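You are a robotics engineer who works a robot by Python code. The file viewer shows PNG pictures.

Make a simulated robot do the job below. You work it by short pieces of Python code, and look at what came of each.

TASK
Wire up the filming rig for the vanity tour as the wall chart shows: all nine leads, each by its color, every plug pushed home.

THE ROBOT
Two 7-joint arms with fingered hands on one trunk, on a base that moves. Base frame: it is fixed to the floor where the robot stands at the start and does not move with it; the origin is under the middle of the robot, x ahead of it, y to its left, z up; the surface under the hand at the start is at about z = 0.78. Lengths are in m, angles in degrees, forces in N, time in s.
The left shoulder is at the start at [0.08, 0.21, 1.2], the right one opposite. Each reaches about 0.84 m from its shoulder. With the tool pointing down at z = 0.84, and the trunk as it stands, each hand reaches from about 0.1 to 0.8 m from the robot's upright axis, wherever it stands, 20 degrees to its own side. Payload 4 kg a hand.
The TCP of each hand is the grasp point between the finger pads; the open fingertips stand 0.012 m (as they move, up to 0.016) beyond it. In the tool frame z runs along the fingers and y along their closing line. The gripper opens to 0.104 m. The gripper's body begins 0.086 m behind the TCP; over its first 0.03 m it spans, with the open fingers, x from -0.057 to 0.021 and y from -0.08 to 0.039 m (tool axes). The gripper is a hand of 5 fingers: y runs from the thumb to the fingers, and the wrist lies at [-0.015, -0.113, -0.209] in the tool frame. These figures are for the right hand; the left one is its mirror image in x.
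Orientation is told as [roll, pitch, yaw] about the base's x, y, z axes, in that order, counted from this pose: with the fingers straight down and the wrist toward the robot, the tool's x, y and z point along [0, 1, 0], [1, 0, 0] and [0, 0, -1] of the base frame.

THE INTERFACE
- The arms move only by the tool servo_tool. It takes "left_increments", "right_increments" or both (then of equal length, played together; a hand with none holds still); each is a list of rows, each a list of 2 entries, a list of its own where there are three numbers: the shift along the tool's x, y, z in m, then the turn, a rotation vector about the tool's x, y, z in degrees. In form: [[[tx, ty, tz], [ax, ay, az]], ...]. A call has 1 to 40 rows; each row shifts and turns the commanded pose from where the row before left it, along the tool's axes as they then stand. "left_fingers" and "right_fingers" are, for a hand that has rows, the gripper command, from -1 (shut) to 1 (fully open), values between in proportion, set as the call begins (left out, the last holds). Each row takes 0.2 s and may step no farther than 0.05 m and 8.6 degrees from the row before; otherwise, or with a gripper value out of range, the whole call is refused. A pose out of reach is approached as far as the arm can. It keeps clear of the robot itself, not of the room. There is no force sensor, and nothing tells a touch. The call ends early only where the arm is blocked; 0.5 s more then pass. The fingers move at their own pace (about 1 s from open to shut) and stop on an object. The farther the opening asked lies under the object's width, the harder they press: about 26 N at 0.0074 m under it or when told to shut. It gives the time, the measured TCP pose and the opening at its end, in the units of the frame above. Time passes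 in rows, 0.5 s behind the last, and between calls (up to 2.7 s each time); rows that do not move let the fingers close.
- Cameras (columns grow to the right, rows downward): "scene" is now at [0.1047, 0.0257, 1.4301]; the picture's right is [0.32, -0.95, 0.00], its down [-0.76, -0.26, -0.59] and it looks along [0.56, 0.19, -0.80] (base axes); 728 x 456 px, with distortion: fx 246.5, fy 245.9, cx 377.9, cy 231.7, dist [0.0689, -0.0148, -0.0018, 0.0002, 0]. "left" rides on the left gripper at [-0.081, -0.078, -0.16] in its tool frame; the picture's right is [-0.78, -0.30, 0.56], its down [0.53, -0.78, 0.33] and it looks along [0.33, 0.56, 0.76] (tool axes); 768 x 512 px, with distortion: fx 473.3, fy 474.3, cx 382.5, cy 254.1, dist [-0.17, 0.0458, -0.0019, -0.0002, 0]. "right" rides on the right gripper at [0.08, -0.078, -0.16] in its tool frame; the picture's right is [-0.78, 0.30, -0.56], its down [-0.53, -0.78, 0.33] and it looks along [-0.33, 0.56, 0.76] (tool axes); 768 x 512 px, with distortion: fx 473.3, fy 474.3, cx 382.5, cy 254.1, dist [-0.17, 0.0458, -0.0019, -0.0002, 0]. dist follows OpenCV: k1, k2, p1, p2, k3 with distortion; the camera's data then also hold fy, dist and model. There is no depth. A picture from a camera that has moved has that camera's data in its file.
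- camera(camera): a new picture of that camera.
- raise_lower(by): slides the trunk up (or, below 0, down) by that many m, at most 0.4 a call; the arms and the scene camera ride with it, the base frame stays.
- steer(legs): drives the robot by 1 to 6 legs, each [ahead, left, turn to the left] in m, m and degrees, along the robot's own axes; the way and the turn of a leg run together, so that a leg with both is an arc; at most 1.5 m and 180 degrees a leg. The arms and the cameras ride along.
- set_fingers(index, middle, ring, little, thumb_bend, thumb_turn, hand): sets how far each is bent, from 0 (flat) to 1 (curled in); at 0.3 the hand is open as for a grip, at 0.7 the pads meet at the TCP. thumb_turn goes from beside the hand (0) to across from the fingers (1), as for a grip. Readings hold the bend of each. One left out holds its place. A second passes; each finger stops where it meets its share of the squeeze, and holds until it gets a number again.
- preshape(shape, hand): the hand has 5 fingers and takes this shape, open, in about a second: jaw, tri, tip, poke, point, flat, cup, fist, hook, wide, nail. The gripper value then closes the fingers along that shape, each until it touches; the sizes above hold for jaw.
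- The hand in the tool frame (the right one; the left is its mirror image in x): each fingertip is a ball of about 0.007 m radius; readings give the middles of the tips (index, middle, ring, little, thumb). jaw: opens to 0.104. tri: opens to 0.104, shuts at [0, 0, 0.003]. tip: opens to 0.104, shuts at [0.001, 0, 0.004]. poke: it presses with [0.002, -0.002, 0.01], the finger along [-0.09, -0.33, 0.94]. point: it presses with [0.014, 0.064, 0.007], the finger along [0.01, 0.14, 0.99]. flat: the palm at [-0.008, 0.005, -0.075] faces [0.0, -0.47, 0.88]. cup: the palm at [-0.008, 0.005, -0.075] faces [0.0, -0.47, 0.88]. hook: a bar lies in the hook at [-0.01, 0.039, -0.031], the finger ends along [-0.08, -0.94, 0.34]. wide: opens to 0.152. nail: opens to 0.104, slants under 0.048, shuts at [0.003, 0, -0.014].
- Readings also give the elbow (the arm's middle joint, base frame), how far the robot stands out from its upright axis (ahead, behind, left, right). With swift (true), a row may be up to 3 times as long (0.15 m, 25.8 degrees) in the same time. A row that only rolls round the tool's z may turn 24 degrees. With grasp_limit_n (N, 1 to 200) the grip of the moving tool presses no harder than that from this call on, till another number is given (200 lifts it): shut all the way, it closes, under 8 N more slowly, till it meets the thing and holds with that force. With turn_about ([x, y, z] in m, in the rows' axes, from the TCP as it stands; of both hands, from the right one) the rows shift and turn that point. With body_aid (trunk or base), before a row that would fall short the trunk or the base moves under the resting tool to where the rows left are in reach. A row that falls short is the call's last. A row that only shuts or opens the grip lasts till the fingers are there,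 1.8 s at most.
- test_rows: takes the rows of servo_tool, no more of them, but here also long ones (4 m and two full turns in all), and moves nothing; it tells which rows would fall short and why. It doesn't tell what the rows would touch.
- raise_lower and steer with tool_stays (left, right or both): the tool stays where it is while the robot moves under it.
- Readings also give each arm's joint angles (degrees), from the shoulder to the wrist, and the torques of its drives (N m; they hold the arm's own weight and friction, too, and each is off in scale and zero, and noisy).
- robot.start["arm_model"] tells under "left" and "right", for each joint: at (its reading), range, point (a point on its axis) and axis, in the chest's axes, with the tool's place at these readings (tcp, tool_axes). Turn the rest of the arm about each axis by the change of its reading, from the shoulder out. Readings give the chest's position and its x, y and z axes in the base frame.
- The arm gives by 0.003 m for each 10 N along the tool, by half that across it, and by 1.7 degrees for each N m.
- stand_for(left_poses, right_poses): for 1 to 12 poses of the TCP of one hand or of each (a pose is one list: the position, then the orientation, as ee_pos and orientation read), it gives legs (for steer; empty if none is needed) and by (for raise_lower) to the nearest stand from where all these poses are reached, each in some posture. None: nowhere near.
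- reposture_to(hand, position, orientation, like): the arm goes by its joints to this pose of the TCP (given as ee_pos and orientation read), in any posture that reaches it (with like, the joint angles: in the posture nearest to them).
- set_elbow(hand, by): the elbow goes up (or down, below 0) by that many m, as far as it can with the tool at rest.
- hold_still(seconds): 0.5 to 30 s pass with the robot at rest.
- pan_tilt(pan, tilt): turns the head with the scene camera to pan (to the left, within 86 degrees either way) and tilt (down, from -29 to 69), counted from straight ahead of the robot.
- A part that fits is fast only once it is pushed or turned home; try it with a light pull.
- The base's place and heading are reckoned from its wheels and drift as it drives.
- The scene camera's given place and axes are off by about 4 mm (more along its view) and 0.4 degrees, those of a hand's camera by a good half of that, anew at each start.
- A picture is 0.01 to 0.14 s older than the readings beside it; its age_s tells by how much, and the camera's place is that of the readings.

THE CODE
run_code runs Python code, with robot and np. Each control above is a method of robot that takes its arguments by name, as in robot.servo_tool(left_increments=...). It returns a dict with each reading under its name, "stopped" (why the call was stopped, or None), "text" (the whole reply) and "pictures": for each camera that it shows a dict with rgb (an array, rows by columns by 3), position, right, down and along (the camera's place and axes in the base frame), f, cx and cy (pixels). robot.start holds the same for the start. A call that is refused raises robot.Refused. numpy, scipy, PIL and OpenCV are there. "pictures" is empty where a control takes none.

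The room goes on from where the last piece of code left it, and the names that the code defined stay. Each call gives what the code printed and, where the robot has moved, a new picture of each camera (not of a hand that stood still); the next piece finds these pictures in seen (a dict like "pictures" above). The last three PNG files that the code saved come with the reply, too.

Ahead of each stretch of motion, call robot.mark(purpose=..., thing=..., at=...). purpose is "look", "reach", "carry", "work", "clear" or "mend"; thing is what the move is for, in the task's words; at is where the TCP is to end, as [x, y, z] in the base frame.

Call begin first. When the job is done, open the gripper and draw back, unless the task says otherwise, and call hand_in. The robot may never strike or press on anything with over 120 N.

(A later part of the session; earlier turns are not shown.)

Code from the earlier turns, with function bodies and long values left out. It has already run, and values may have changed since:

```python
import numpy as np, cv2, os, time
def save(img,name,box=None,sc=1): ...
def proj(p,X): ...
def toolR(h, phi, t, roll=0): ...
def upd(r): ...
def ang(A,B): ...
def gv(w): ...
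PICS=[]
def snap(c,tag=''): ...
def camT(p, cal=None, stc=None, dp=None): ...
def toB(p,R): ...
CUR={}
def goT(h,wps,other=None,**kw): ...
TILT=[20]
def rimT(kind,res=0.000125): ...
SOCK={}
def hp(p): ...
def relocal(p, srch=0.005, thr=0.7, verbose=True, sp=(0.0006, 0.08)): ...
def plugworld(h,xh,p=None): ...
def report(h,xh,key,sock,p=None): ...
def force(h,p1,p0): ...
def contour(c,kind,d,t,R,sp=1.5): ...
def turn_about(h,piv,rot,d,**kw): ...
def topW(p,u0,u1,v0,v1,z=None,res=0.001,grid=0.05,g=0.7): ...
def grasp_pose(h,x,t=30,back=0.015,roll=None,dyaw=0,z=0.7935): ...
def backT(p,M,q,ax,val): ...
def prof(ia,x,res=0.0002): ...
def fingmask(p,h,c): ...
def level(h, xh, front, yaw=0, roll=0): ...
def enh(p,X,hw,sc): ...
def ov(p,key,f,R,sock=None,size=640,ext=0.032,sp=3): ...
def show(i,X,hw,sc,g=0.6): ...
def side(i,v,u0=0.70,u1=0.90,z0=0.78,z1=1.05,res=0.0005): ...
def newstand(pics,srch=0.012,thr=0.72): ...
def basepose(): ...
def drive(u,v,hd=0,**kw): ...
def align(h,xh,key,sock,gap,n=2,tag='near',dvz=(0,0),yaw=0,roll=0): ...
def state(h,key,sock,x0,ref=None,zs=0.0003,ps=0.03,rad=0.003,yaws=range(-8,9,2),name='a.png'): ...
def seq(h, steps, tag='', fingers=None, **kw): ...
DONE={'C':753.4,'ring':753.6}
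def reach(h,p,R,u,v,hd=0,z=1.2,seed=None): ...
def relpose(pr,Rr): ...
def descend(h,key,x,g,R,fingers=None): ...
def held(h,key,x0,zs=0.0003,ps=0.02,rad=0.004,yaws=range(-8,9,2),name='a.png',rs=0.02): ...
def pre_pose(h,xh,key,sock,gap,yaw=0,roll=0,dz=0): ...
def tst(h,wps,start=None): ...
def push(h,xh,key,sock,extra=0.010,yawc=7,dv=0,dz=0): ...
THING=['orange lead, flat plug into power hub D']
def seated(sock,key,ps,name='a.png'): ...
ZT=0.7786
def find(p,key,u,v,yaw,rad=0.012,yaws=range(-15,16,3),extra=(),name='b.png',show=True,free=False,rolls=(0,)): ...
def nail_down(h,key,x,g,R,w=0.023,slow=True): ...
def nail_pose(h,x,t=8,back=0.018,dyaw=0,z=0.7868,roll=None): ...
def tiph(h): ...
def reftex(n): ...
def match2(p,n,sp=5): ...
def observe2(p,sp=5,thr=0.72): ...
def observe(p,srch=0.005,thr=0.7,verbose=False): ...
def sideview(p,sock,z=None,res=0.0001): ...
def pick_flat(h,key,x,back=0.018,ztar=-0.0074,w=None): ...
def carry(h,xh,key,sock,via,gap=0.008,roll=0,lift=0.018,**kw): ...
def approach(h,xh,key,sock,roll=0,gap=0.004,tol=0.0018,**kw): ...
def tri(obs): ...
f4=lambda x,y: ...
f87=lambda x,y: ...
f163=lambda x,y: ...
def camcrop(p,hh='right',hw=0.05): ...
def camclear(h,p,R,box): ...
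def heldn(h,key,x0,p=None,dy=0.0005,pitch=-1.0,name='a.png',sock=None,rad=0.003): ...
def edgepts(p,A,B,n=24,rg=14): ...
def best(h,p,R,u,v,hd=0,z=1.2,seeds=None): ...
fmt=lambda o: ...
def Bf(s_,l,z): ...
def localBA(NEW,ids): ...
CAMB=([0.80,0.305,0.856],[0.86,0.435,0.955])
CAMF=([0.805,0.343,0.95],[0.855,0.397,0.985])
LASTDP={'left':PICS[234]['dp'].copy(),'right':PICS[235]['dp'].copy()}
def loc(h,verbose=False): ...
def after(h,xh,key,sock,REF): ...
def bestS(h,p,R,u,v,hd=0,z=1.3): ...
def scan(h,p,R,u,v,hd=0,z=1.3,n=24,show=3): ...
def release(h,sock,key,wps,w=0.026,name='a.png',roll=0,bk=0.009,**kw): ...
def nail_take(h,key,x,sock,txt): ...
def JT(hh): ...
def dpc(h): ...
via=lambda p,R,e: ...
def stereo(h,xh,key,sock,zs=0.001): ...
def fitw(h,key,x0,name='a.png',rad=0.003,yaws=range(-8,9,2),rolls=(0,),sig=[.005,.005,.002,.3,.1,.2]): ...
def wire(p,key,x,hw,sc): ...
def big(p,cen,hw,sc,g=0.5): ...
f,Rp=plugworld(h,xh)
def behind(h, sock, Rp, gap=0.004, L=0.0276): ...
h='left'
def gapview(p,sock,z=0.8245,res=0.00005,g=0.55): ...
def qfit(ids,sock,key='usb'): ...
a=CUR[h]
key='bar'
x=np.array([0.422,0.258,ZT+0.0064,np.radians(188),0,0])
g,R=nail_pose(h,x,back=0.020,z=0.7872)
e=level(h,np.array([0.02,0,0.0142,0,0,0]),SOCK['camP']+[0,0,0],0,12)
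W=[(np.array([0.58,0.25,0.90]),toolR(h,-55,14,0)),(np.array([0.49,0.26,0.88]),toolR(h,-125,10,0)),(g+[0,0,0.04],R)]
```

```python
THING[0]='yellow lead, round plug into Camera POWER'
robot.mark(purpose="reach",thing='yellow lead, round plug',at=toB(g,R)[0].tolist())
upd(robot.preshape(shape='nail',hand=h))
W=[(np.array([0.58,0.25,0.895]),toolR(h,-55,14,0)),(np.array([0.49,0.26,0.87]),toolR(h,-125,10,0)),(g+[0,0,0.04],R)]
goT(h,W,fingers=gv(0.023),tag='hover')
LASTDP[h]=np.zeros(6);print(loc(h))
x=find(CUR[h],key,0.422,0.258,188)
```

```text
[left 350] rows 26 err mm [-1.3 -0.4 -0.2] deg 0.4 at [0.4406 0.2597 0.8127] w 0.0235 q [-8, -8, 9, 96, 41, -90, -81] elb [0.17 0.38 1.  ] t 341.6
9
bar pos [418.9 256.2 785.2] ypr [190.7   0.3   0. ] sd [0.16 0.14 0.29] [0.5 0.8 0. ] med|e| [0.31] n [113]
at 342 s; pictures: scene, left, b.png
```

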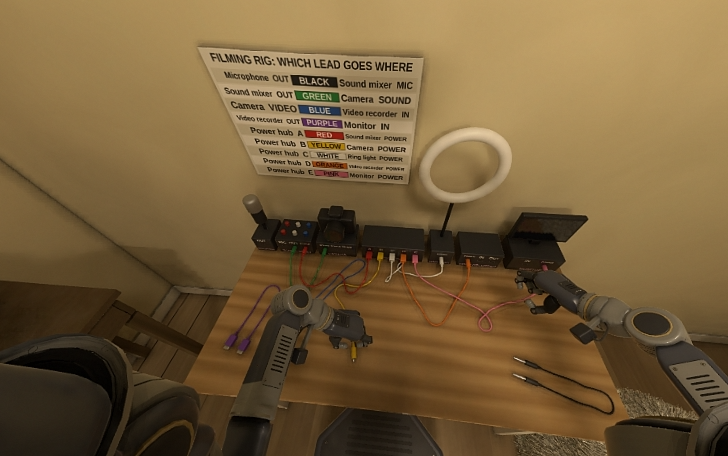

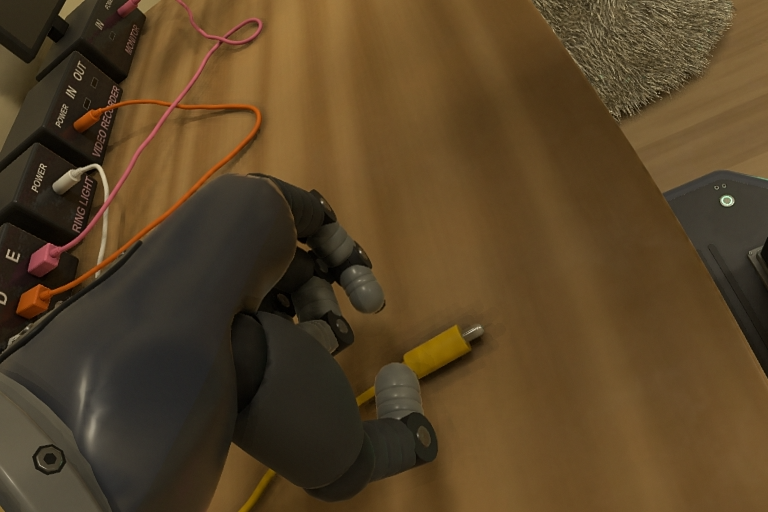

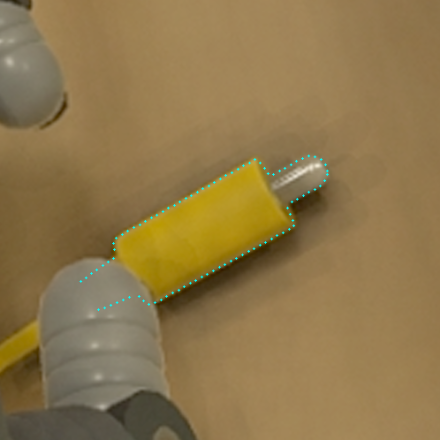

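```python
g,R=nail_pose(h,x,back=0.020,z=0.7872)
x,xh=nail_down(h,key,x,g,R,slow=False)
s=snap('scene','plan');relocal(s,verbose=False)
save(topW(s,0.35,0.80,0.05,0.72,res=0.0008),'b.png')
```

```text
[left 352] rows 5 err mm [-0.7 -0.6  0.6] deg 0.19 at [0.438  0.2587 0.7735] w 0.0238 q [-8, -10, 8, 90, 42, -83, -84] elb [0.16 0.38 1.01] t 343.1
bar pos [418.3 255.1 785.5] ypr [191.4   0.9   0. ] sd [0.14 0.14 0.27] [0.5 1.  0. ] med|e| [0.24] n [173]
in hand [21.3  1.1 11.8] [ 0.7  0.8 -2.4] tips [[-2.7, 18.7, -13.6], [-2.8, -19.2, -15.0]] tq [0.21, 2.97, -0.15, 4.61, 0.61, 0.11, -0.3] z 0.7737
tip heights [np.float64(0.7883), np.float64(0.7881)]
at 343 s; pictures: scene, left, a.png, b.png
```

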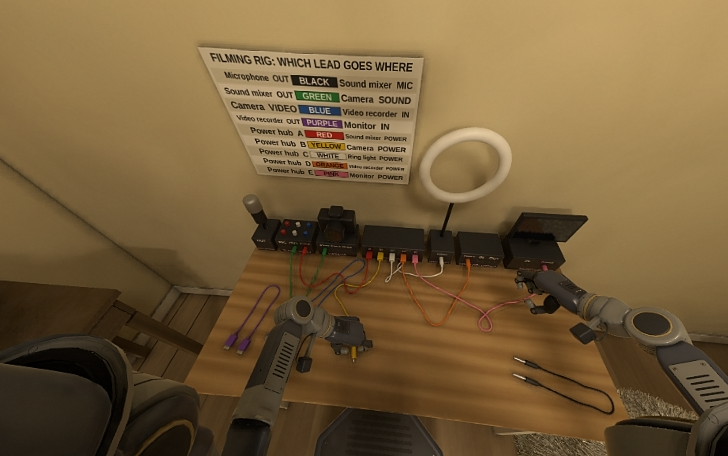

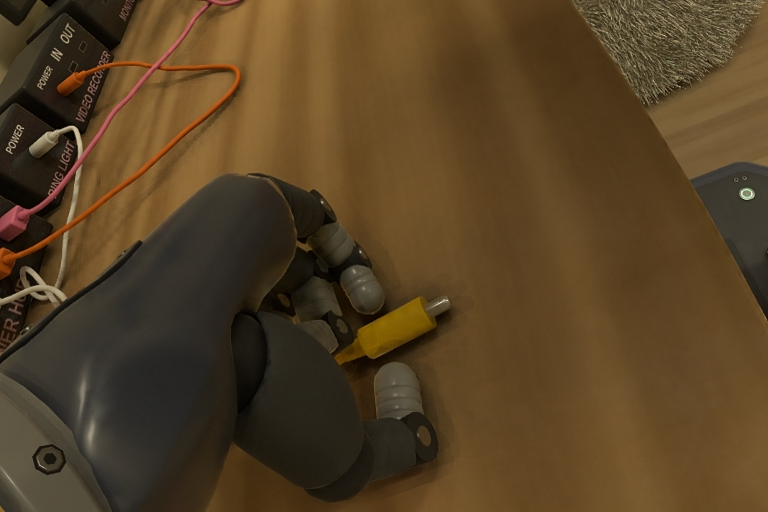

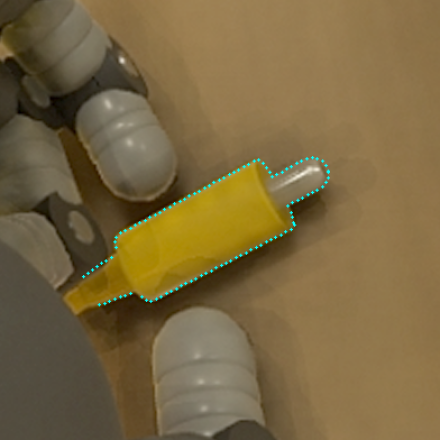

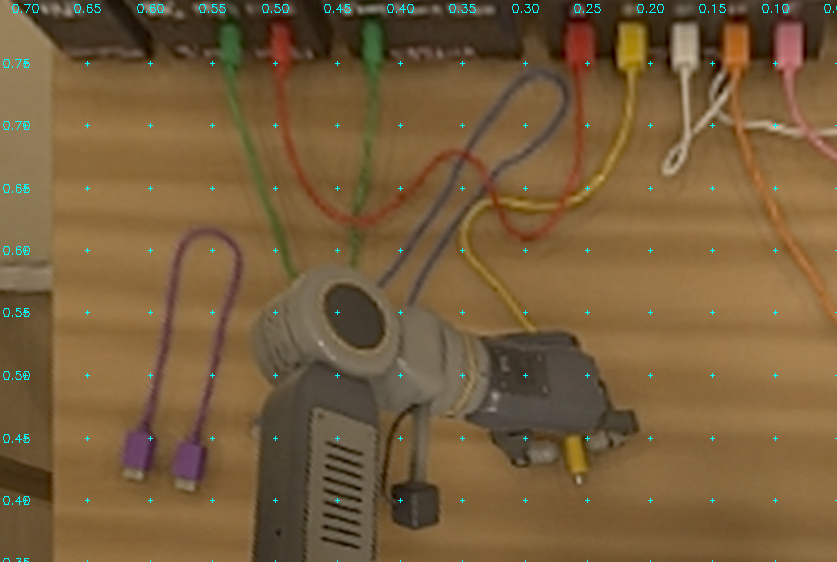

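```python
for p in PICS:
    if p['cam'] in('left','right') and p['tag'] in('at','grip') and p['r'][p['cam']+'_shape']=='nail':
        tp,Rr=hp(p)
        if tp[2]<0.785: print(p['id'],p['cam'],p['tag'],tp[2].round(4),[round(float((tp+Rr@t)[2]),4) for t in np.array(p['r'][p['cam']+'_fingertips'])[[0,4]]],p['r'][p['cam']+'_width'],dpc(p['cam']).round(4) if p is CUR[p['cam']] else '')
```

```text
59 left at 0.7742 [0.7881, 0.7898] 0.0218 
61 left grip 0.7741 [0.788, 0.7905] 0.0095 
113 right at 0.7748 [0.7876, 0.7905] 0.023 
115 right at 0.7722 [0.7865, 0.7872] 0.0231 
117 right grip 0.7716 [0.7868, 0.7881] 0.0091 
158 right at 0.7732 [0.7887, 0.7878] 0.0243 
160 right grip 0.7732 [0.7874, 0.7876] 0.008 
196 left at 0.7737 [0.7869, 0.7892] 0.0211 
198 left grip 0.773 [0.7868, 0.788] 0.0078 
216 right at 0.7723 [0.7873, 0.7871] 0.0227 
218 right grip 0.772 [0.7859, 0.7863] 0.0068 
258 right at 0.7733 [0.7876, 0.7877] 0.0231 
260 right grip 0.7733 [0.7887, 0.7887] 0.0102 
352 left at 0.7737 [0.7883, 0.7881] 0.0238 [0.0011 0.0009 0.0002]
at 343 s; pictures: none, as the robot has not moved
```

```python
xh=nail_take(h,key,x,'camP','yellow lead, round plug to Camera POWER')
for ro in (8,12):
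    e=pre_pose(h,xh,key,'camP',0.014,roll=ro);e2=pre_pose(h,xh,key,'camP',-0.020,roll=ro)
    W=[(np.array([0.47,0.27,0.85]),toolR(h,-150,8,0)),(np.array([0.56,0.30,0.87]),toolR(h,-80,8,3)),(np.array([0.64,0.345,0.86]),toolR(h,-20,8,ro*0.8)),(e[0]+[-0.012,0,0.02],e[1],0.03),e+(0.015,)]
    print(ro,tst(h,W+[e2]),tst(h,W))
```

```text
[left 355] w 0.009 tips [[-4.4, 10.6, -14.3], [-2.7, -12.7, -16.1]] at [0.4396 0.2606 0.7739] tq [-0.08, 3.54, -0.59, 4.43, 0.75, -0.2, -0.26] t 344.4
tip heights [0.7891, 0.7897] [-0.08, 3.54, -0.59, 4.43, 0.75, -0.2, -0.26]
bar pos [21.8 -1.3 12.1] ypr [ 0.7  0.6 -2.3] sd [0.13 0.14 0.28] [0.6 1.  0. ] med|e| [0.32] n [120]
   tips [[-4.4, 10.6, -14.3], [-2.7, -12.7, -16.1]]
[left 357] moved mm [-1.1 -0.8 21.3] turn [-0.   0.  -0.1] at [0.4386 0.2598 0.7952] w 0.0084 tq [0.06, 3.54, -0.49, 5.13, 0.87, -0.04, -0.17] t 346.0
[left 359] w 0.0069 tips [[-4.4, 8.8, -13.7], [-2.4, -12.5, -16.3]] at [0.4386 0.2598 0.7951] tq [-0.07, 3.77, -0.19, 5.25, 0.84, -0.14, -0.23] t 346.7
bar pos [22.  -3.  13.8] ypr [-2.5 -1.  -2.3] sd [0.1  0.09 0.1 ] [0.4 0.2 0. ] med|e| [0.27] n [92]
  pinch at [ 1.3 -2.2 13.5] tips mid [ 1.3 -1.9 15.3]
8 (27, True, 'every row is in reach') (26, True, 'every row is in reach')
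12 (27, True, 'every row is in reach') (26, True, 'every row is in reach')
at 347 s; pictures: scene, left, a.png
```

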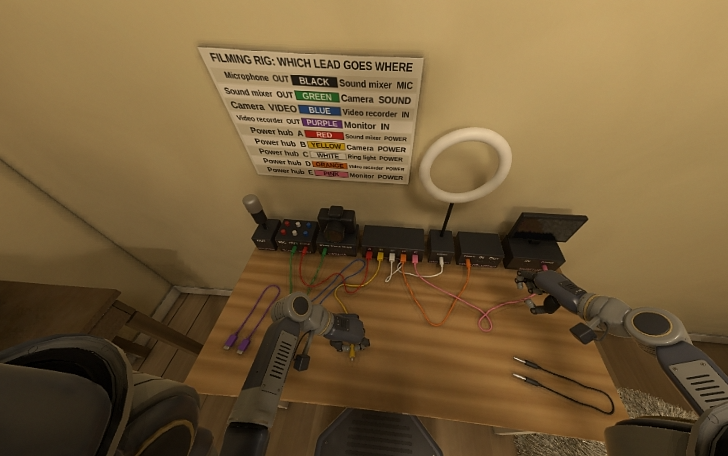

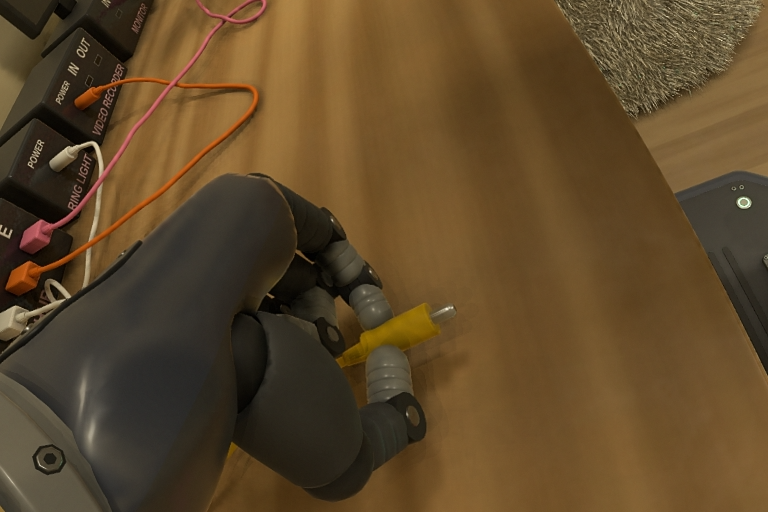

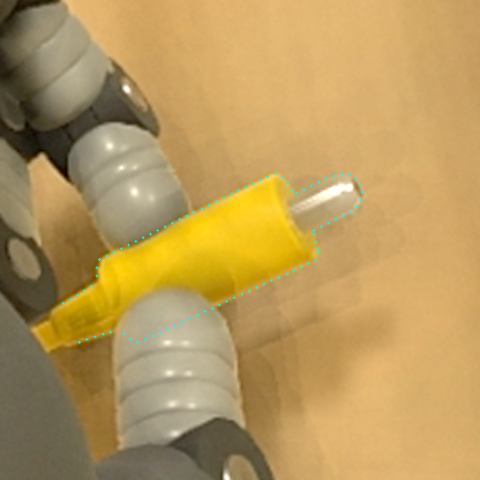

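```python
ro=12
e=pre_pose(h,xh,key,'camP',0.014,roll=ro)
W=[(np.array([0.47,0.27,0.845]),toolR(h,-150,8,0)),(np.array([0.56,0.30,0.865]),toolR(h,-80,8,3)),(np.array([0.64,0.345,0.855]),toolR(h,-20,8,ro*0.8)),(e[0]+[-0.012,0,0.018],e[1],0.03),e+(0.015,)]
goT(h,W,tag='pre')
LASTDP[h]=np.zeros(6);print(loc(h,True),dpc(h))
xh=heldn(h,key,xh,dy=0.0003,sock='camP')
```

```text
[left 361] rows 26 err mm [ 1.4 -0.8  1. ] deg 0.26 at [0.7094 0.374  0.8068] w 0.0057 q [-13, 41, -21, 33, -31, -92, 126] elb [0.41 0.34 1.06] t 352.3
pic 361 no labels
0 [0. 0. 0.]
bar pos [22.7 -1.7 11.4] ypr [ 1.1 -1.  -2.3] sd [0.13 0.07 0.1 ] [0.4 0.2 0. ] med|e| [0.2] n [109]
  pinch at [ 1.5 -2.2 11.3] tips mid [ 1.5 -1.8 15.2]
tip-socket mm [-12.    1.8  -0.9] front gap 21.6 ypr [ 3.7 -0.8  9.6]
at 352 s; pictures: scene, left, a.png
```

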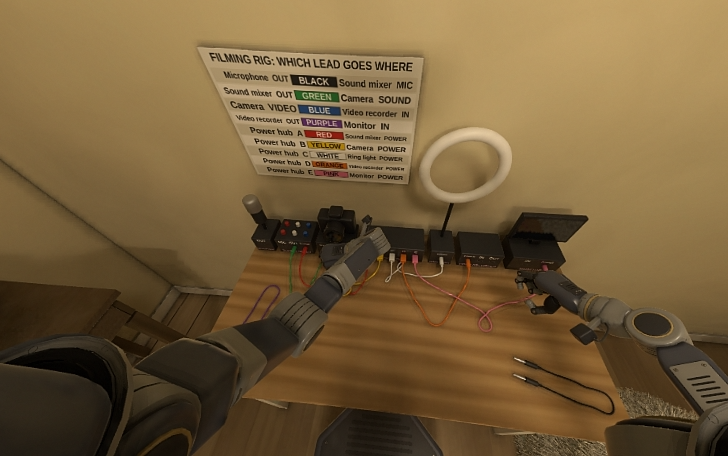

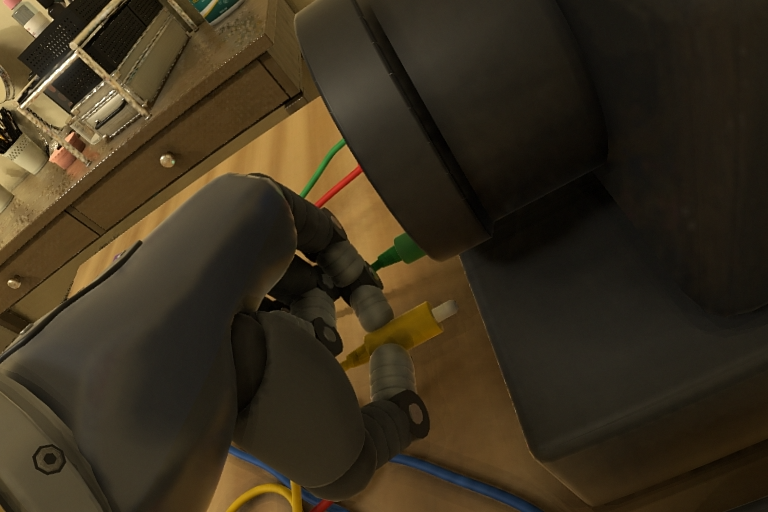

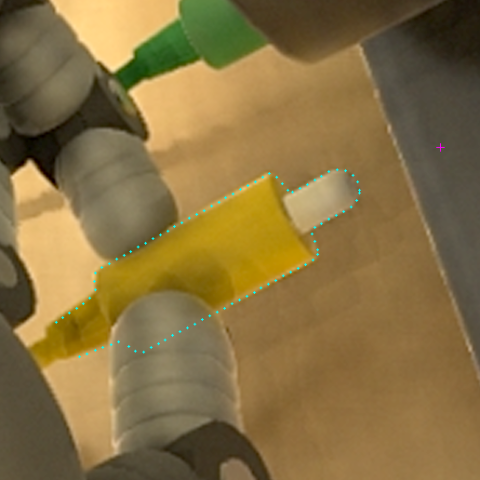

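```python
def camAt(hh,p,R):
    c=dict(camT(CUR[hh]));p0,R0=hp(CUR[hh]);M=R@R0.T
    c['position']=p+M@(c['position']-p0)
    for k in('right','down','along'): c[k]=M@c[k]
    return c
print(camT(CUR['right']).keys())
for P,(ph,t,rr) in [((0.58,-0.17,0.93),(112,10,-16)),((0.56,-0.02,0.90),(112,10,-16)),((0.56,0.0,0.89),(125,14,-20)),((0.55,0.02,0.88),(130,18,-22)),((0.57,0.03,0.88),(135,15,-25)),((0.55,0.05,0.88),(140,15,-28))]:
    Rr=toolR('right',ph,t,rr);c=camAt('right',np.array(P),Rr)
    print(P,ph,t,rr,'cam',c['position'].round(3),proj(c,np.array([SOCK['camP'],SOCK['camV'],SOCK['A']])).round(0).tolist(),'wrist',(np.array(P)+Rr@[-0.015,-0.113,-0.209]).round(2),tst('right',[(np.array(P),Rr)])[:2])
```

```text
dict_keys(['f', 'fy', 'cx', 'cy', 'dist', 'rgb', 'position', 'right', 'down', 'along', '_R'])
(0.58, -0.17, 0.93) 112 10 -16 cam [ 0.447 -0.17   1.071] [[44.0, -53.0], [65.0, -34.0], [106.0, 4.0]] wrist [ 0.45 -0.28  1.09] (1, True)
(0.56, -0.02, 0.9) 112 10 -16 cam [ 0.427 -0.02   1.041] [[146.0, -8.0], [170.0, 13.0], [222.0, 59.0]] wrist [ 0.43 -0.13  1.06] (5, True)
(0.56, 0.0, 0.89) 125 14 -20 cam [ 0.428 -0.046  1.025] [[133.0, -36.0], [157.0, -15.0], [208.0, 29.0]] wrist [ 0.45 -0.15  1.04] (6, True)
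(0.55, 0.02, 0.88) 130 18 -22 cam [ 0.426 -0.05   1.012] [[134.0, -50.0], [159.0, -30.0], [211.0, 14.0]] wrist [ 0.46 -0.15  1.02] (6, True)
(0.57, 0.03, 0.88) 135 15 -25 cam [ 0.442 -0.048  1.003] [[123.0, -60.0], [148.0, -38.0], [201.0, 7.0]] wrist [ 0.49 -0.15  1.01] (7, True)
(0.55, 0.05, 0.88) 140 15 -28 cam [ 0.426 -0.044  0.995] [[142.0, -64.0], [167.0, -43.0], [221.0, 1.0]] wrist [ 0.48 -0.14  1.  ] (7, True)
at 352 s; pictures: scene
```

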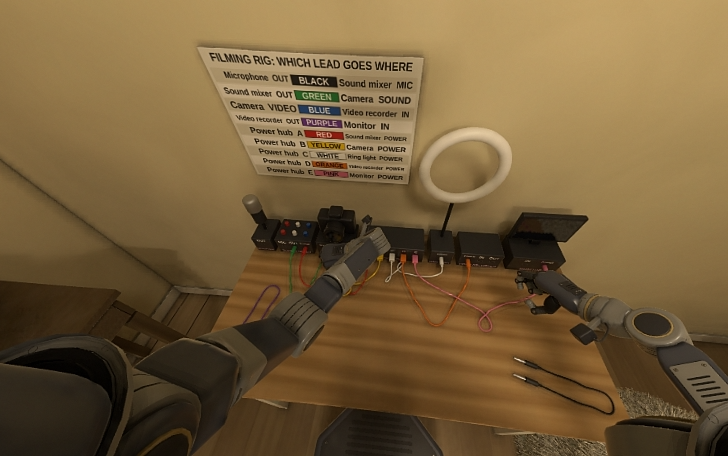

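```python
pr,Rr0=hp(CUR['right']);out=[]
for P in [(0.55,0.0,0.89),(0.54,0.05,0.88)]:
  for ph in range(100,200,10):
    for t in range(-10,45,5):
        for rr in range(-40,30,5):
            Rr=toolR('right',ph,t,rr);c=camAt('right',np.array(P),Rr);uv=proj(c,np.array([SOCK['camP']+[-0.02,0,0],SOCK['camV']]))
            if (uv[:,0]>120).all() and (uv[:,0]<480).all() and (uv[:,1]>50).all() and (uv[:,1]<200).all():
                out.append((round(ang(Rr,Rr0)),P,ph,t,rr,uv.round(0).tolist(),c['position'].round(2).tolist(),(np.array(P)+Rr@[-0.015,-0.113,-0.209]).round(2).tolist()))
out.sort(key=lambda o:o[0])
for o in out[:6]+out[20:200:25]: print(o)
```

```text
(16, (0.54, 0.05, 0.88), 100, 10, -5, [[184.0, 54.0], [229.0, 77.0]], [0.44, 0.08, 1.04], [0.42, -0.02, 1.07])
(16, (0.54, 0.05, 0.88), 110, 10, 0, [[164.0, 54.0], [209.0, 77.0]], [0.45, 0.07, 1.05], [0.45, -0.04, 1.08])
(17, (0.54, 0.05, 0.88), 110, 5, 0, [[179.0, 57.0], [225.0, 80.0]], [0.44, 0.08, 1.04], [0.45, -0.02, 1.09])
(18, (0.54, 0.05, 0.88), 100, 5, -5, [[197.0, 58.0], [243.0, 81.0]], [0.44, 0.1, 1.04], [0.42, -0.01, 1.08])
(19, (0.54, 0.05, 0.88), 110, 0, 0, [[195.0, 59.0], [241.0, 82.0]], [0.44, 0.1, 1.04], [0.44, -0.0, 1.09])
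(20, (0.54, 0.05, 0.88), 100, 0, -5, [[211.0, 60.0], [257.0, 84.0]], [0.43, 0.11, 1.03], [0.41, 0.01, 1.08])
(23, (0.54, 0.05, 0.88), 120, 10, 5, [[147.0, 56.0], [192.0, 78.0]], [0.46, 0.06, 1.06], [0.48, -0.04, 1.09])
(29, (0.55, 0.0, 0.89), 100, -5, 5, [[152.0, 60.0], [199.0, 84.0]], [0.47, 0.08, 1.05], [0.46, -0.01, 1.11])
(33, (0.54, 0.05, 0.88), 100, 10, 15, [[128.0, 93.0], [178.0, 117.0]], [0.5, 0.09, 1.06], [0.49, -0.01, 1.11])
(37, (0.54, 0.05, 0.88), 130, -10, 10, [[201.0, 53.0], [247.0, 77.0]], [0.43, 0.1, 1.03], [0.47, 0.02, 1.1])
(42, (0.54, 0.05, 0.88), 100, -10, 20, [[179.0, 109.0], [232.0, 136.0]], [0.5, 0.15, 1.04], [0.5, 0.07, 1.11])
(46, (0.54, 0.05, 0.88), 140, -10, 15, [[191.0, 52.0], [237.0, 75.0]], [0.43, 0.09, 1.04], [0.49, 0.02, 1.11])
(60, (0.54, 0.05, 0.88), 160, 0, 20, [[144.0, 54.0], [189.0, 76.0]], [0.46, 0.06, 1.06], [0.54, 0.01, 1.12])
at 352 s; pictures: none, as the robot has not moved
```

```python
P=np.array([0.54,0.05,0.88]);Rr=toolR('right',104,7,-2)
robot.mark(purpose="look",thing='Camera POWER and VIDEO sockets',at=toB(P,Rr)[0].tolist())
goT('right',[(P,Rr)],tag='watch')
LASTDP['left']=PICS[343]['dp'].copy();print(loc('left'),dpc('left'));print(loc('right',True))
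xh=heldn(h,key,xh,dy=0.0003,sock='camP',name=None)
xs=stereo(h,xh,key,'camP',zs=0.002)
f,Rp_=plugworld(h,xs);save(np.hstack([ov(CUR[h],key,f,Rp_,'camP',size=600),ov(CUR['right'],key,f,Rp_,'camP',size=600,sp=2)]),'a.png')
```

```text
[right 364] rows 7 err mm [-3.  -1.1 -0.2] deg 0.32 at [0.537  0.0489 0.8798] w 0.0245 q [-71, -25, 47, 114, 13, -57, 18] elb [ 0.17 -0.17  1.03] t 354.1
0 [0.0005 0.0009 0.0005]
pic 364 right labels 3 shift mm [0.4 1.1 0.5] rot [ 0.14 -0.05 -0.02] res {'tC': 0.1, 'tD': 0.0, 'tE': 0.2}
3
bar pos [22.7 -1.6 11.3] ypr [ 1.1 -1.  -2.3] sd [0.13 0.07 0.1 ] [0.4 0.2 0. ] med|e| [0.19] n [110]
  pinch at [ 1.5 -2.1 11. ] tips mid [ 1.5 -1.8 15.2]
tip-socket mm [-12.5   3.3  -0.9] front gap 22.2 ypr [ 3.8 -0.8  9.6]
Traceback (most recent call last):
  File "code230", line 7, in <module>
    xs=stereo(h,xh,key,'camP',zs=0.002)
  File "code188", line 4, in stereo
    x2,_,im=fitplug([CUR[h],m],key,xh,sig=[.005,.005,zs,.3,.04,.03],rgs=(2,1.5,1.2),frame=lambda _:hframe(h)(CUR[h]));report(h,x2,key,sock);return x2
            ~~~~~~~^^^^^^^^^^^^^^^^^^^^^^^^^^^^^^^^^^^^^^^^^^^^^^^^^^^^^^^^^^^^^^^^^^^^^^^^^^^^^^^^^^^^^^^^^^^^^^^^^^
  File "code21", line 86, in fitplug
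    off,st=edges(prep(p),S,rg);w=np.clip((st-1.5)/6,0,1)*np.array(wpart)[S[:,0].astype(int)]
           ~~~~~^^^^^^^^^^^^^^
  File "code21", line 64, in edges
    g=cv2.GaussianBlur(g.astype(np.float32),(5,1),1.0,sigmaY=1e-3)
cv2.error: OpenCV(4.12.0) /io/opencv/modules/imgproc/src/smooth.dispatch.cpp:618: error: (-215:Assertion failed) !_src.empty() in function 'GaussianBlur'
at 354 s; pictures: scene, right
```

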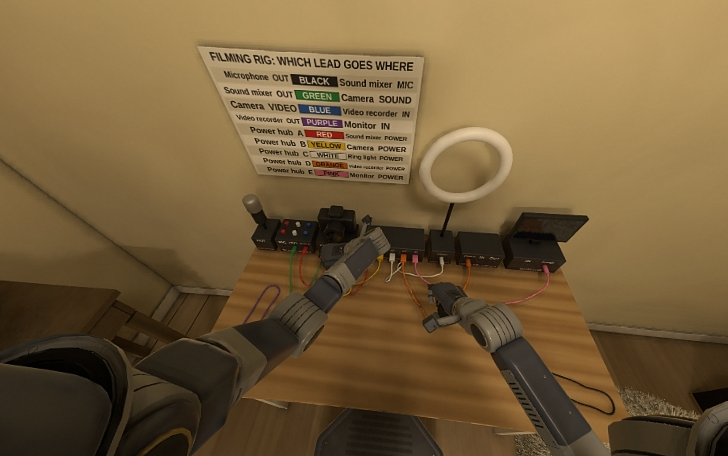

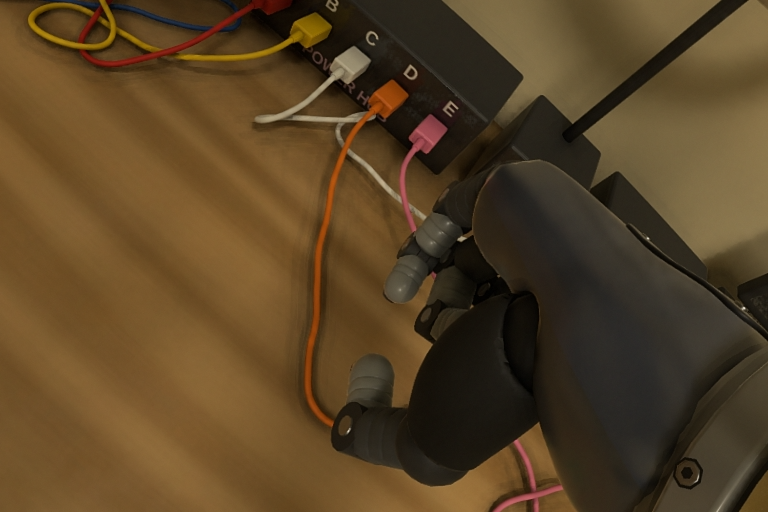

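```python
def camAt(hh,p,R):
    c=dict(camT(CUR[hh]));p0,R0=hp(CUR[hh]);M=R@R0.T;c.pop('_R',None)
    c['position']=p+M@(c['position']-p0)
    for k in('right','down','along'): c[k]=M@c[k]
    return c
pr,Rr0=hp(CUR['right']);out=[]
for P in [(0.54,0.05,0.88),(0.55,0.09,0.885)]:
  for ph in range(80,200,10):
    for t in range(-10,45,5):
        for rr in range(-40,30,5):
            Rr=toolR('right',ph,t,rr);c=camAt('right',np.array(P),Rr);uv=proj(c,np.array([SOCK['camP']+[-0.02,0,0],SOCK['camV']]))
            if (uv[:,0]>120).all() and (uv[:,0]<480).all() and (uv[:,1]>45).all() and (uv[:,1]<200).all():
                out.append((round(ang(Rr,Rr0)),P,ph,t,rr,uv.round(0).tolist(),c['position'].round(2).tolist(),(np.array(P)+Rr@[-0.015,-0.113,-0.209]).round(2).tolist()))
out.sort(key=lambda o:o[0])
for o in out[:8]+out[20:200:25]: print(o)
```

```text
(15, (0.55, 0.09, 0.885), 100, 15, -15, [[147.0, 47.0], [198.0, 63.0]], [0.42, 0.1, 1.03], [0.4, -0.01, 1.05])
(15, (0.55, 0.09, 0.885), 100, 20, -10, [[163.0, 48.0], [214.0, 60.0]], [0.44, 0.09, 1.04], [0.42, -0.02, 1.05])
(17, (0.55, 0.09, 0.885), 110, 15, -15, [[213.0, 54.0], [258.0, 73.0]], [0.42, 0.08, 1.03], [0.42, -0.03, 1.05])
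(17, (0.55, 0.09, 0.885), 110, 20, -10, [[229.0, 49.0], [275.0, 64.0]], [0.44, 0.07, 1.04], [0.44, -0.04, 1.05])
(18, (0.54, 0.05, 0.88), 100, 20, -15, [[135.0, 46.0], [183.0, 58.0]], [0.42, 0.05, 1.03], [0.4, -0.06, 1.04])
(18, (0.55, 0.09, 0.885), 100, 20, -15, [[159.0, 71.0], [209.0, 83.0]], [0.43, 0.09, 1.03], [0.41, -0.02, 1.04])
(18, (0.55, 0.09, 0.885), 100, 25, -5, [[177.0, 48.0], [227.0, 55.0]], [0.46, 0.08, 1.05], [0.44, -0.03, 1.06])
(19, (0.54, 0.05, 0.88), 100, 25, -10, [[151.0, 48.0], [198.0, 55.0]], [0.43, 0.04, 1.04], [0.42, -0.08, 1.04])
(22, (0.55, 0.09, 0.885), 100, 25, -15, [[172.0, 94.0], [220.0, 102.0]], [0.43, 0.07, 1.03], [0.41, -0.04, 1.03])
(25, (0.55, 0.09, 0.885), 110, 15, -25, [[196.0, 103.0], [239.0, 121.0]], [0.4, 0.07, 1.01], [0.4, -0.04, 1.02])
(28, (0.54, 0.05, 0.88), 120, 20, -20, [[261.0, 84.0], [299.0, 101.0]], [0.41, -0.0, 1.02], [0.43, -0.11, 1.02])
(29, (0.55, 0.09, 0.885), 120, 30, -5, [[312.0, 58.0], [355.0, 70.0]], [0.47, 0.03, 1.05], [0.5, -0.08, 1.05])
(31, (0.55, 0.09, 0.885), 90, 35, 0, [[138.0, 92.0], [187.0, 86.0]], [0.47, 0.06, 1.06], [0.44, -0.04, 1.05])
(32, (0.55, 0.09, 0.885), 130, -5, -20, [[280.0, 53.0], [313.0, 87.0]], [0.39, 0.08, 1.0], [0.41, -0.02, 1.04])
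(34, (0.54, 0.05, 0.88), 110, 35, -20, [[240.0, 131.0], [279.0, 137.0]], [0.42, -0.02, 1.02], [0.43, -0.13, 0.99])
(35, (0.54, 0.05, 0.88), 90, 40, -5, [[129.0, 119.0], [173.0, 111.0]], [0.45, 0.01, 1.04], [0.41, -0.1, 1.02])
at 354 s; pictures: none, as the robot has not moved
```

```python
P=np.array([0.55,0.08,0.885]);Rr=toolR('right',112,20,-18)
print(proj(camAt('right',P,Rr),np.array([SOCK['camP'],SOCK['camV']])))
robot.mark(purpose="look",thing='Camera POWER and VIDEO sockets',at=toB(P,Rr)[0].tolist())
goT('right',[(P,Rr)],tag='watch')
print(loc('left'),dpc('left'));print(loc('right',True))
xs=stereo(h,xh,key,'camP',zs=0.002)
f,Rp_=plugworld(h,xs);save(np.hstack([ov(CUR[h],key,f,Rp_,'camP',size=600),ov(CUR['right'],key,f,Rp_,'camP',size=600,sp=2)]),'a.png')
```

```text
[[240.0722  82.2228]
 [267.6983 101.0286]]
[right 366] rows 5 err mm [ 2.4  0.8 -0.1] deg 0.13 at [0.5524 0.0808 0.8849] w 0.0245 q [-79, -37, 48, 106, 44, -23, 2] elb [ 0.18 -0.23  1.07] t 355.6
0 [0.0005 0.0009 0.0005]
pic 366 right labels 4 shift mm [-0.1  1.2  0.1] rot [ 0.07 -0.09 -0.02] res {'tA': 0.1, 'tB': 0.2, 'tC': 0.2, 'camV': 0.4}
4
bar pos [22.4 -2.1 11.2] ypr [-0.7 -1.1 -2.3] sd [0.17 0.2  0.42] [0.8 1.6 0. ] med|e| [0.2, 0.33] n [104, 24]
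tip-socket mm [-12.8   2.2  -1.1] front gap 22.5 ypr [ 2.  -0.5  9.6]
at 356 s; pictures: scene, right, a.png
```

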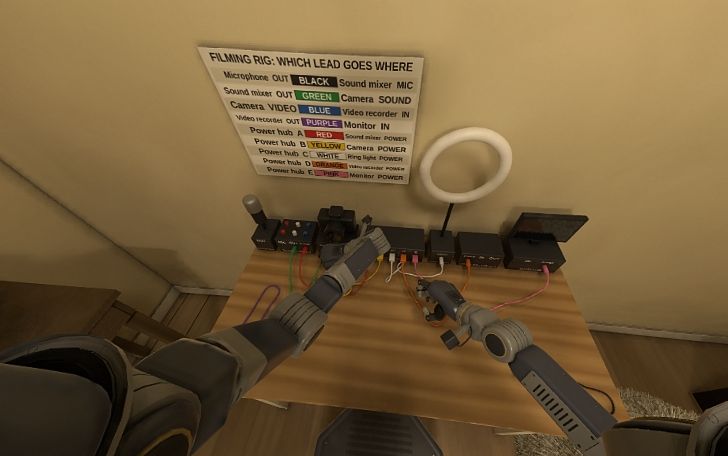

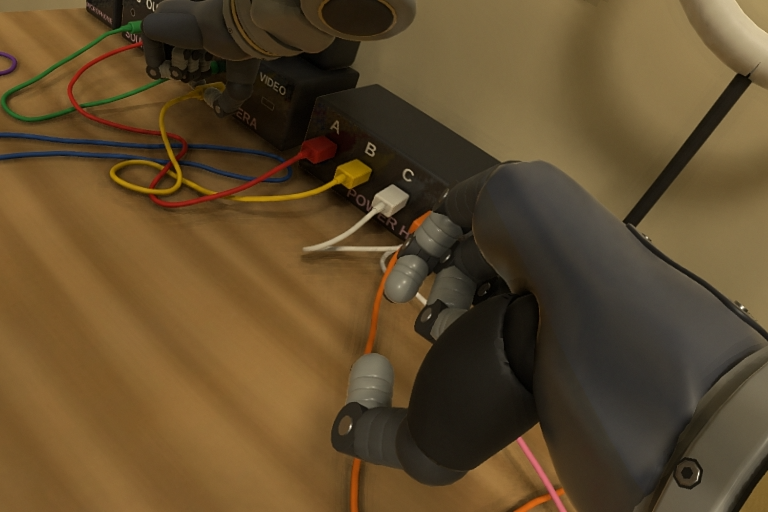

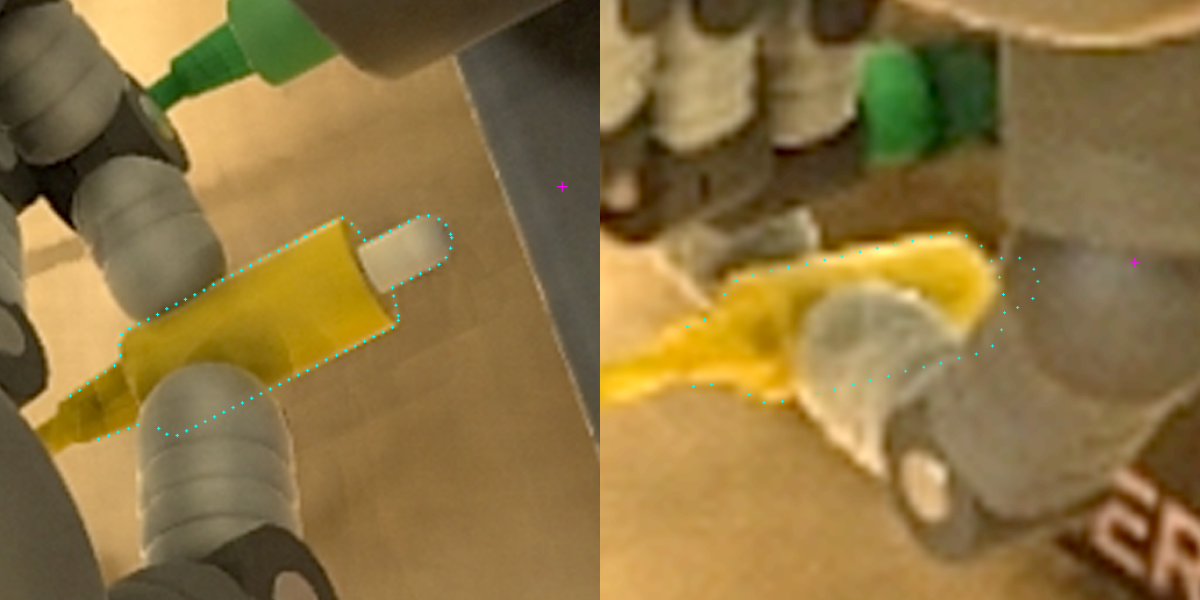

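```python
xh=xs
robot.mark(purpose="work",thing=THING[0],at=toB(hp(CUR[h])[0]+[0.0225,-0.002,0.001],np.eye(3))[0].tolist())
align(h,xh,key,'camP',0.004,roll=ro)
loc('left');relocal(CUR['right'],verbose=False)
xs=stereo(h,xh,key,'camP',zs=0.001)
f,Rp_=plugworld(h,xs);save(np.hstack([ov(CUR[h],key,f,Rp_,'camP',size=600),ov(CUR['right'],key,f,Rp_,'camP',size=600,sp=2)]),'a.png')
```

```text
align by mm [ 8.8 -1.1  1.4] rot [ 0.1  0.5 -2. ]
[left 367] moved mm [ 9.9 -0.9  1.1] turn [ 0.   0.6 -1.8] at [0.7182 0.3733 0.8075] w 0.0057 tq [0.56, 13.07, -0.25, 5.01, -0.96, -0.63, -0.26] t 356.5
bar pos [22.4 -2.1 11.3] ypr [-1.  -1.6 -2.3] sd [0.2  0.24 0.49] [0.8 1.5 0. ] med|e| [0.3, 0.3] n [80, 24]
tip-socket mm [-2.9  0.1 -0.1] front gap 12.6 ypr [-0.3 -0.4  9.6]
at 356 s; pictures: scene, left, a.png
```

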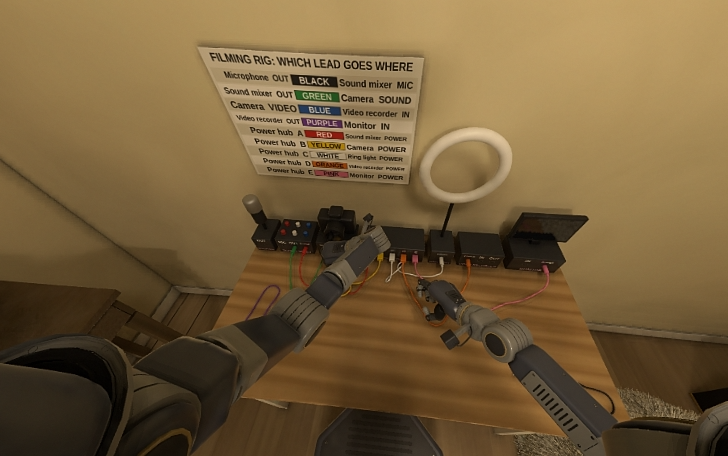

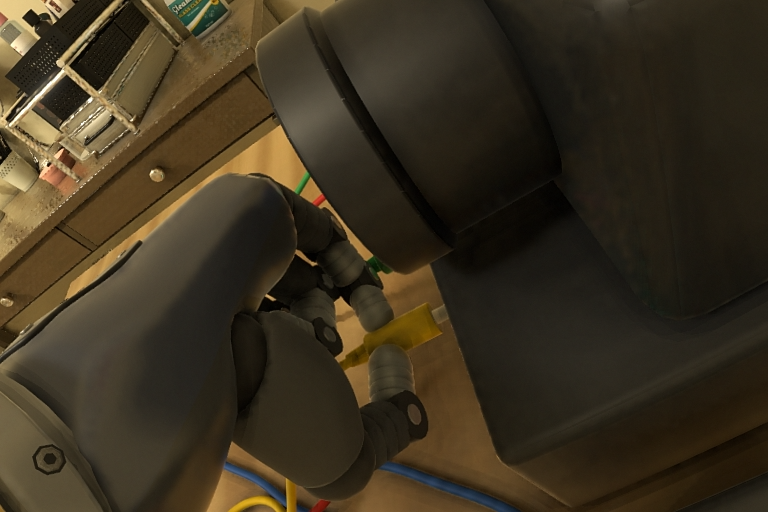

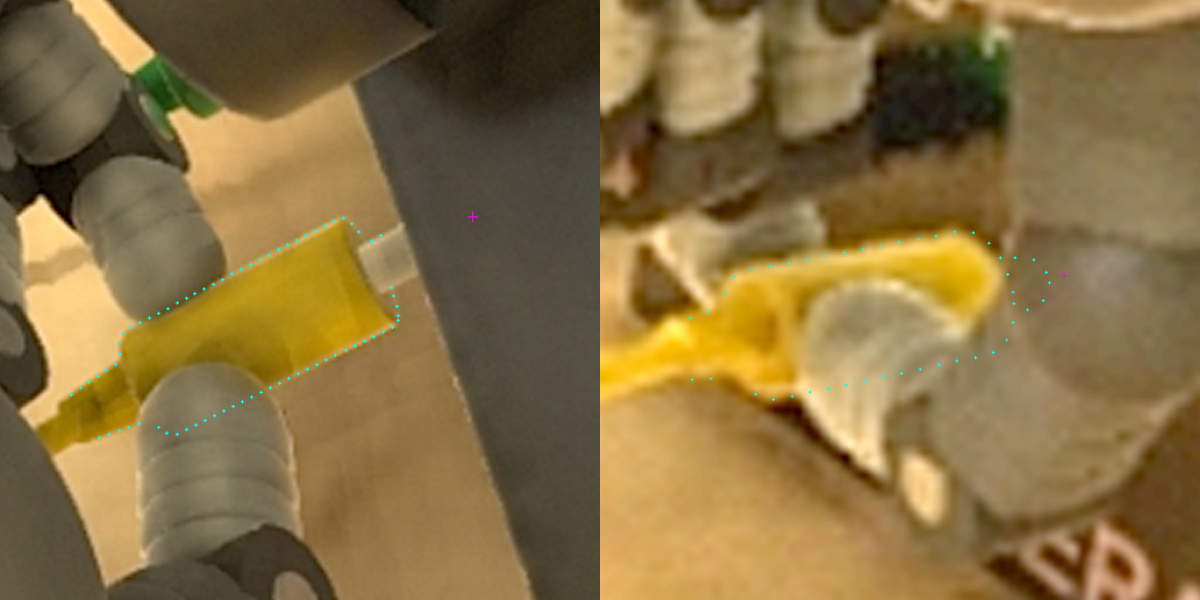

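```python
xh=xs
REF=push(h,xh,key,'camP',extra=0.008,yawc=0.7)
loc('left');relocal(CUR['right'],verbose=False);force(h,CUR[h],REF)
report(h,xh,key,'camP')
f,Rp_=plugworld(h,xh);save(np.hstack([ov(CUR[h],key,f,Rp_,'camP',size=600),ov(CUR['right'],key,f,Rp_,'camP',size=600,sp=2)]),'a.png')
```

```text
tip-socket mm [-2.9  0.1 -0.1] front gap 12.6 ypr [-0.3 -0.4  9.6]
[left 369] asked [20.4 -1.2  0.4] moved [16.2 -1.5  0.9] turn [0.2 0.3 1.9] at [0.7345 0.3718 0.8084] w 0.0057 t 358.6
force on plug (u,v,z) [11.7 -1.6 -2.8] resid [-0.3   1.31 -0.05 -1.21  0.02  0.04 -0.08]
tip-socket mm [13.5 -0.3  0.6] front gap -3.8 ypr [ 1.7 -0.1  9.7]
at 359 s; pictures: scene, left, a.png
```

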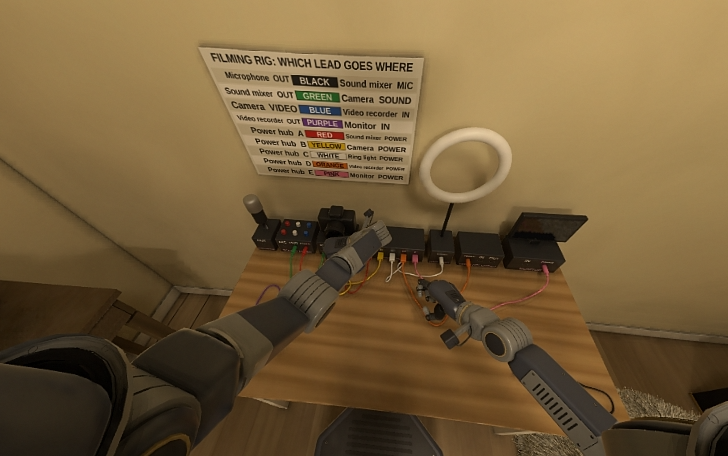

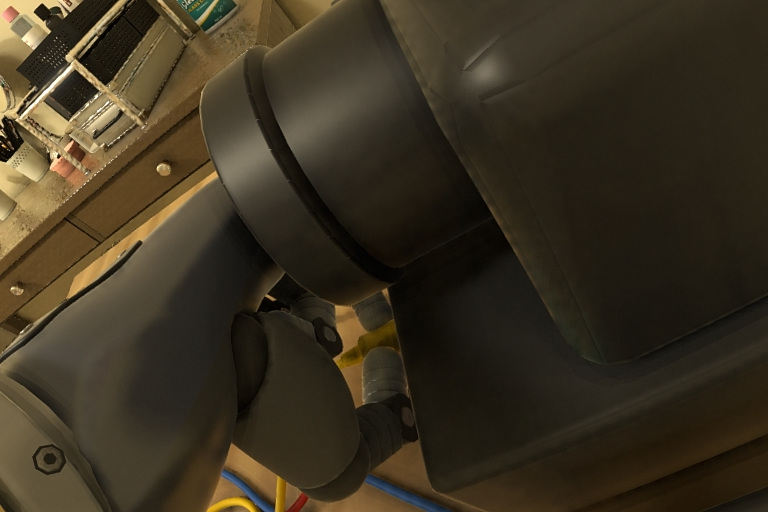

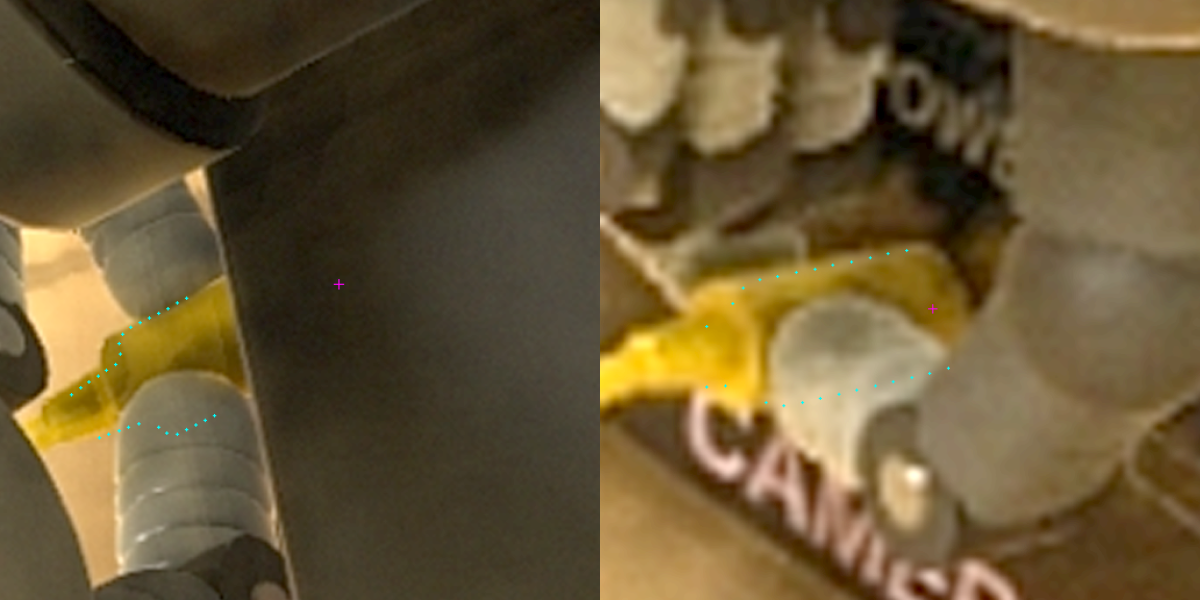

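```python
xw=seated('camP','bar',[CUR[h],CUR['right']],None)
s=snap('scene','plan');relocal(s,verbose=False)
ims=[topW(p,0.38,0.56,0.40,0.66,res=0.0004,grid=0.02) for p in (PICS[348],PICS[343],s,PICS[274])]
save(np.vstack([np.hstack(ims[:2]),np.hstack(ims[2:])]),'a.png')
for p in PICS:
    if p['cam']!='scene':
        c=camT(p);uv=proj(c,[0.45,0.49,0.785])[0];d=np.linalg.norm(c['position']-[0.45,0.49,0.785])
        if 20<uv[0]<748 and 20<uv[1]<492 and d<0.33 and p['id']>190: print(p['id'],p['cam'],p['tag'],uv.round(0),d.round(2),end=' | ')
```

```text
bar pos [754.8 370.  818.5] ypr [ 2.  -1.2 -0. ] sd [0.31 0.29 0.28] [1.1 1.2 0. ] med|e| [0.28, 0.74] n [18, 11]
SEATED camP 754.8 labels [0, 4]
at 359 s; pictures: a.png
```

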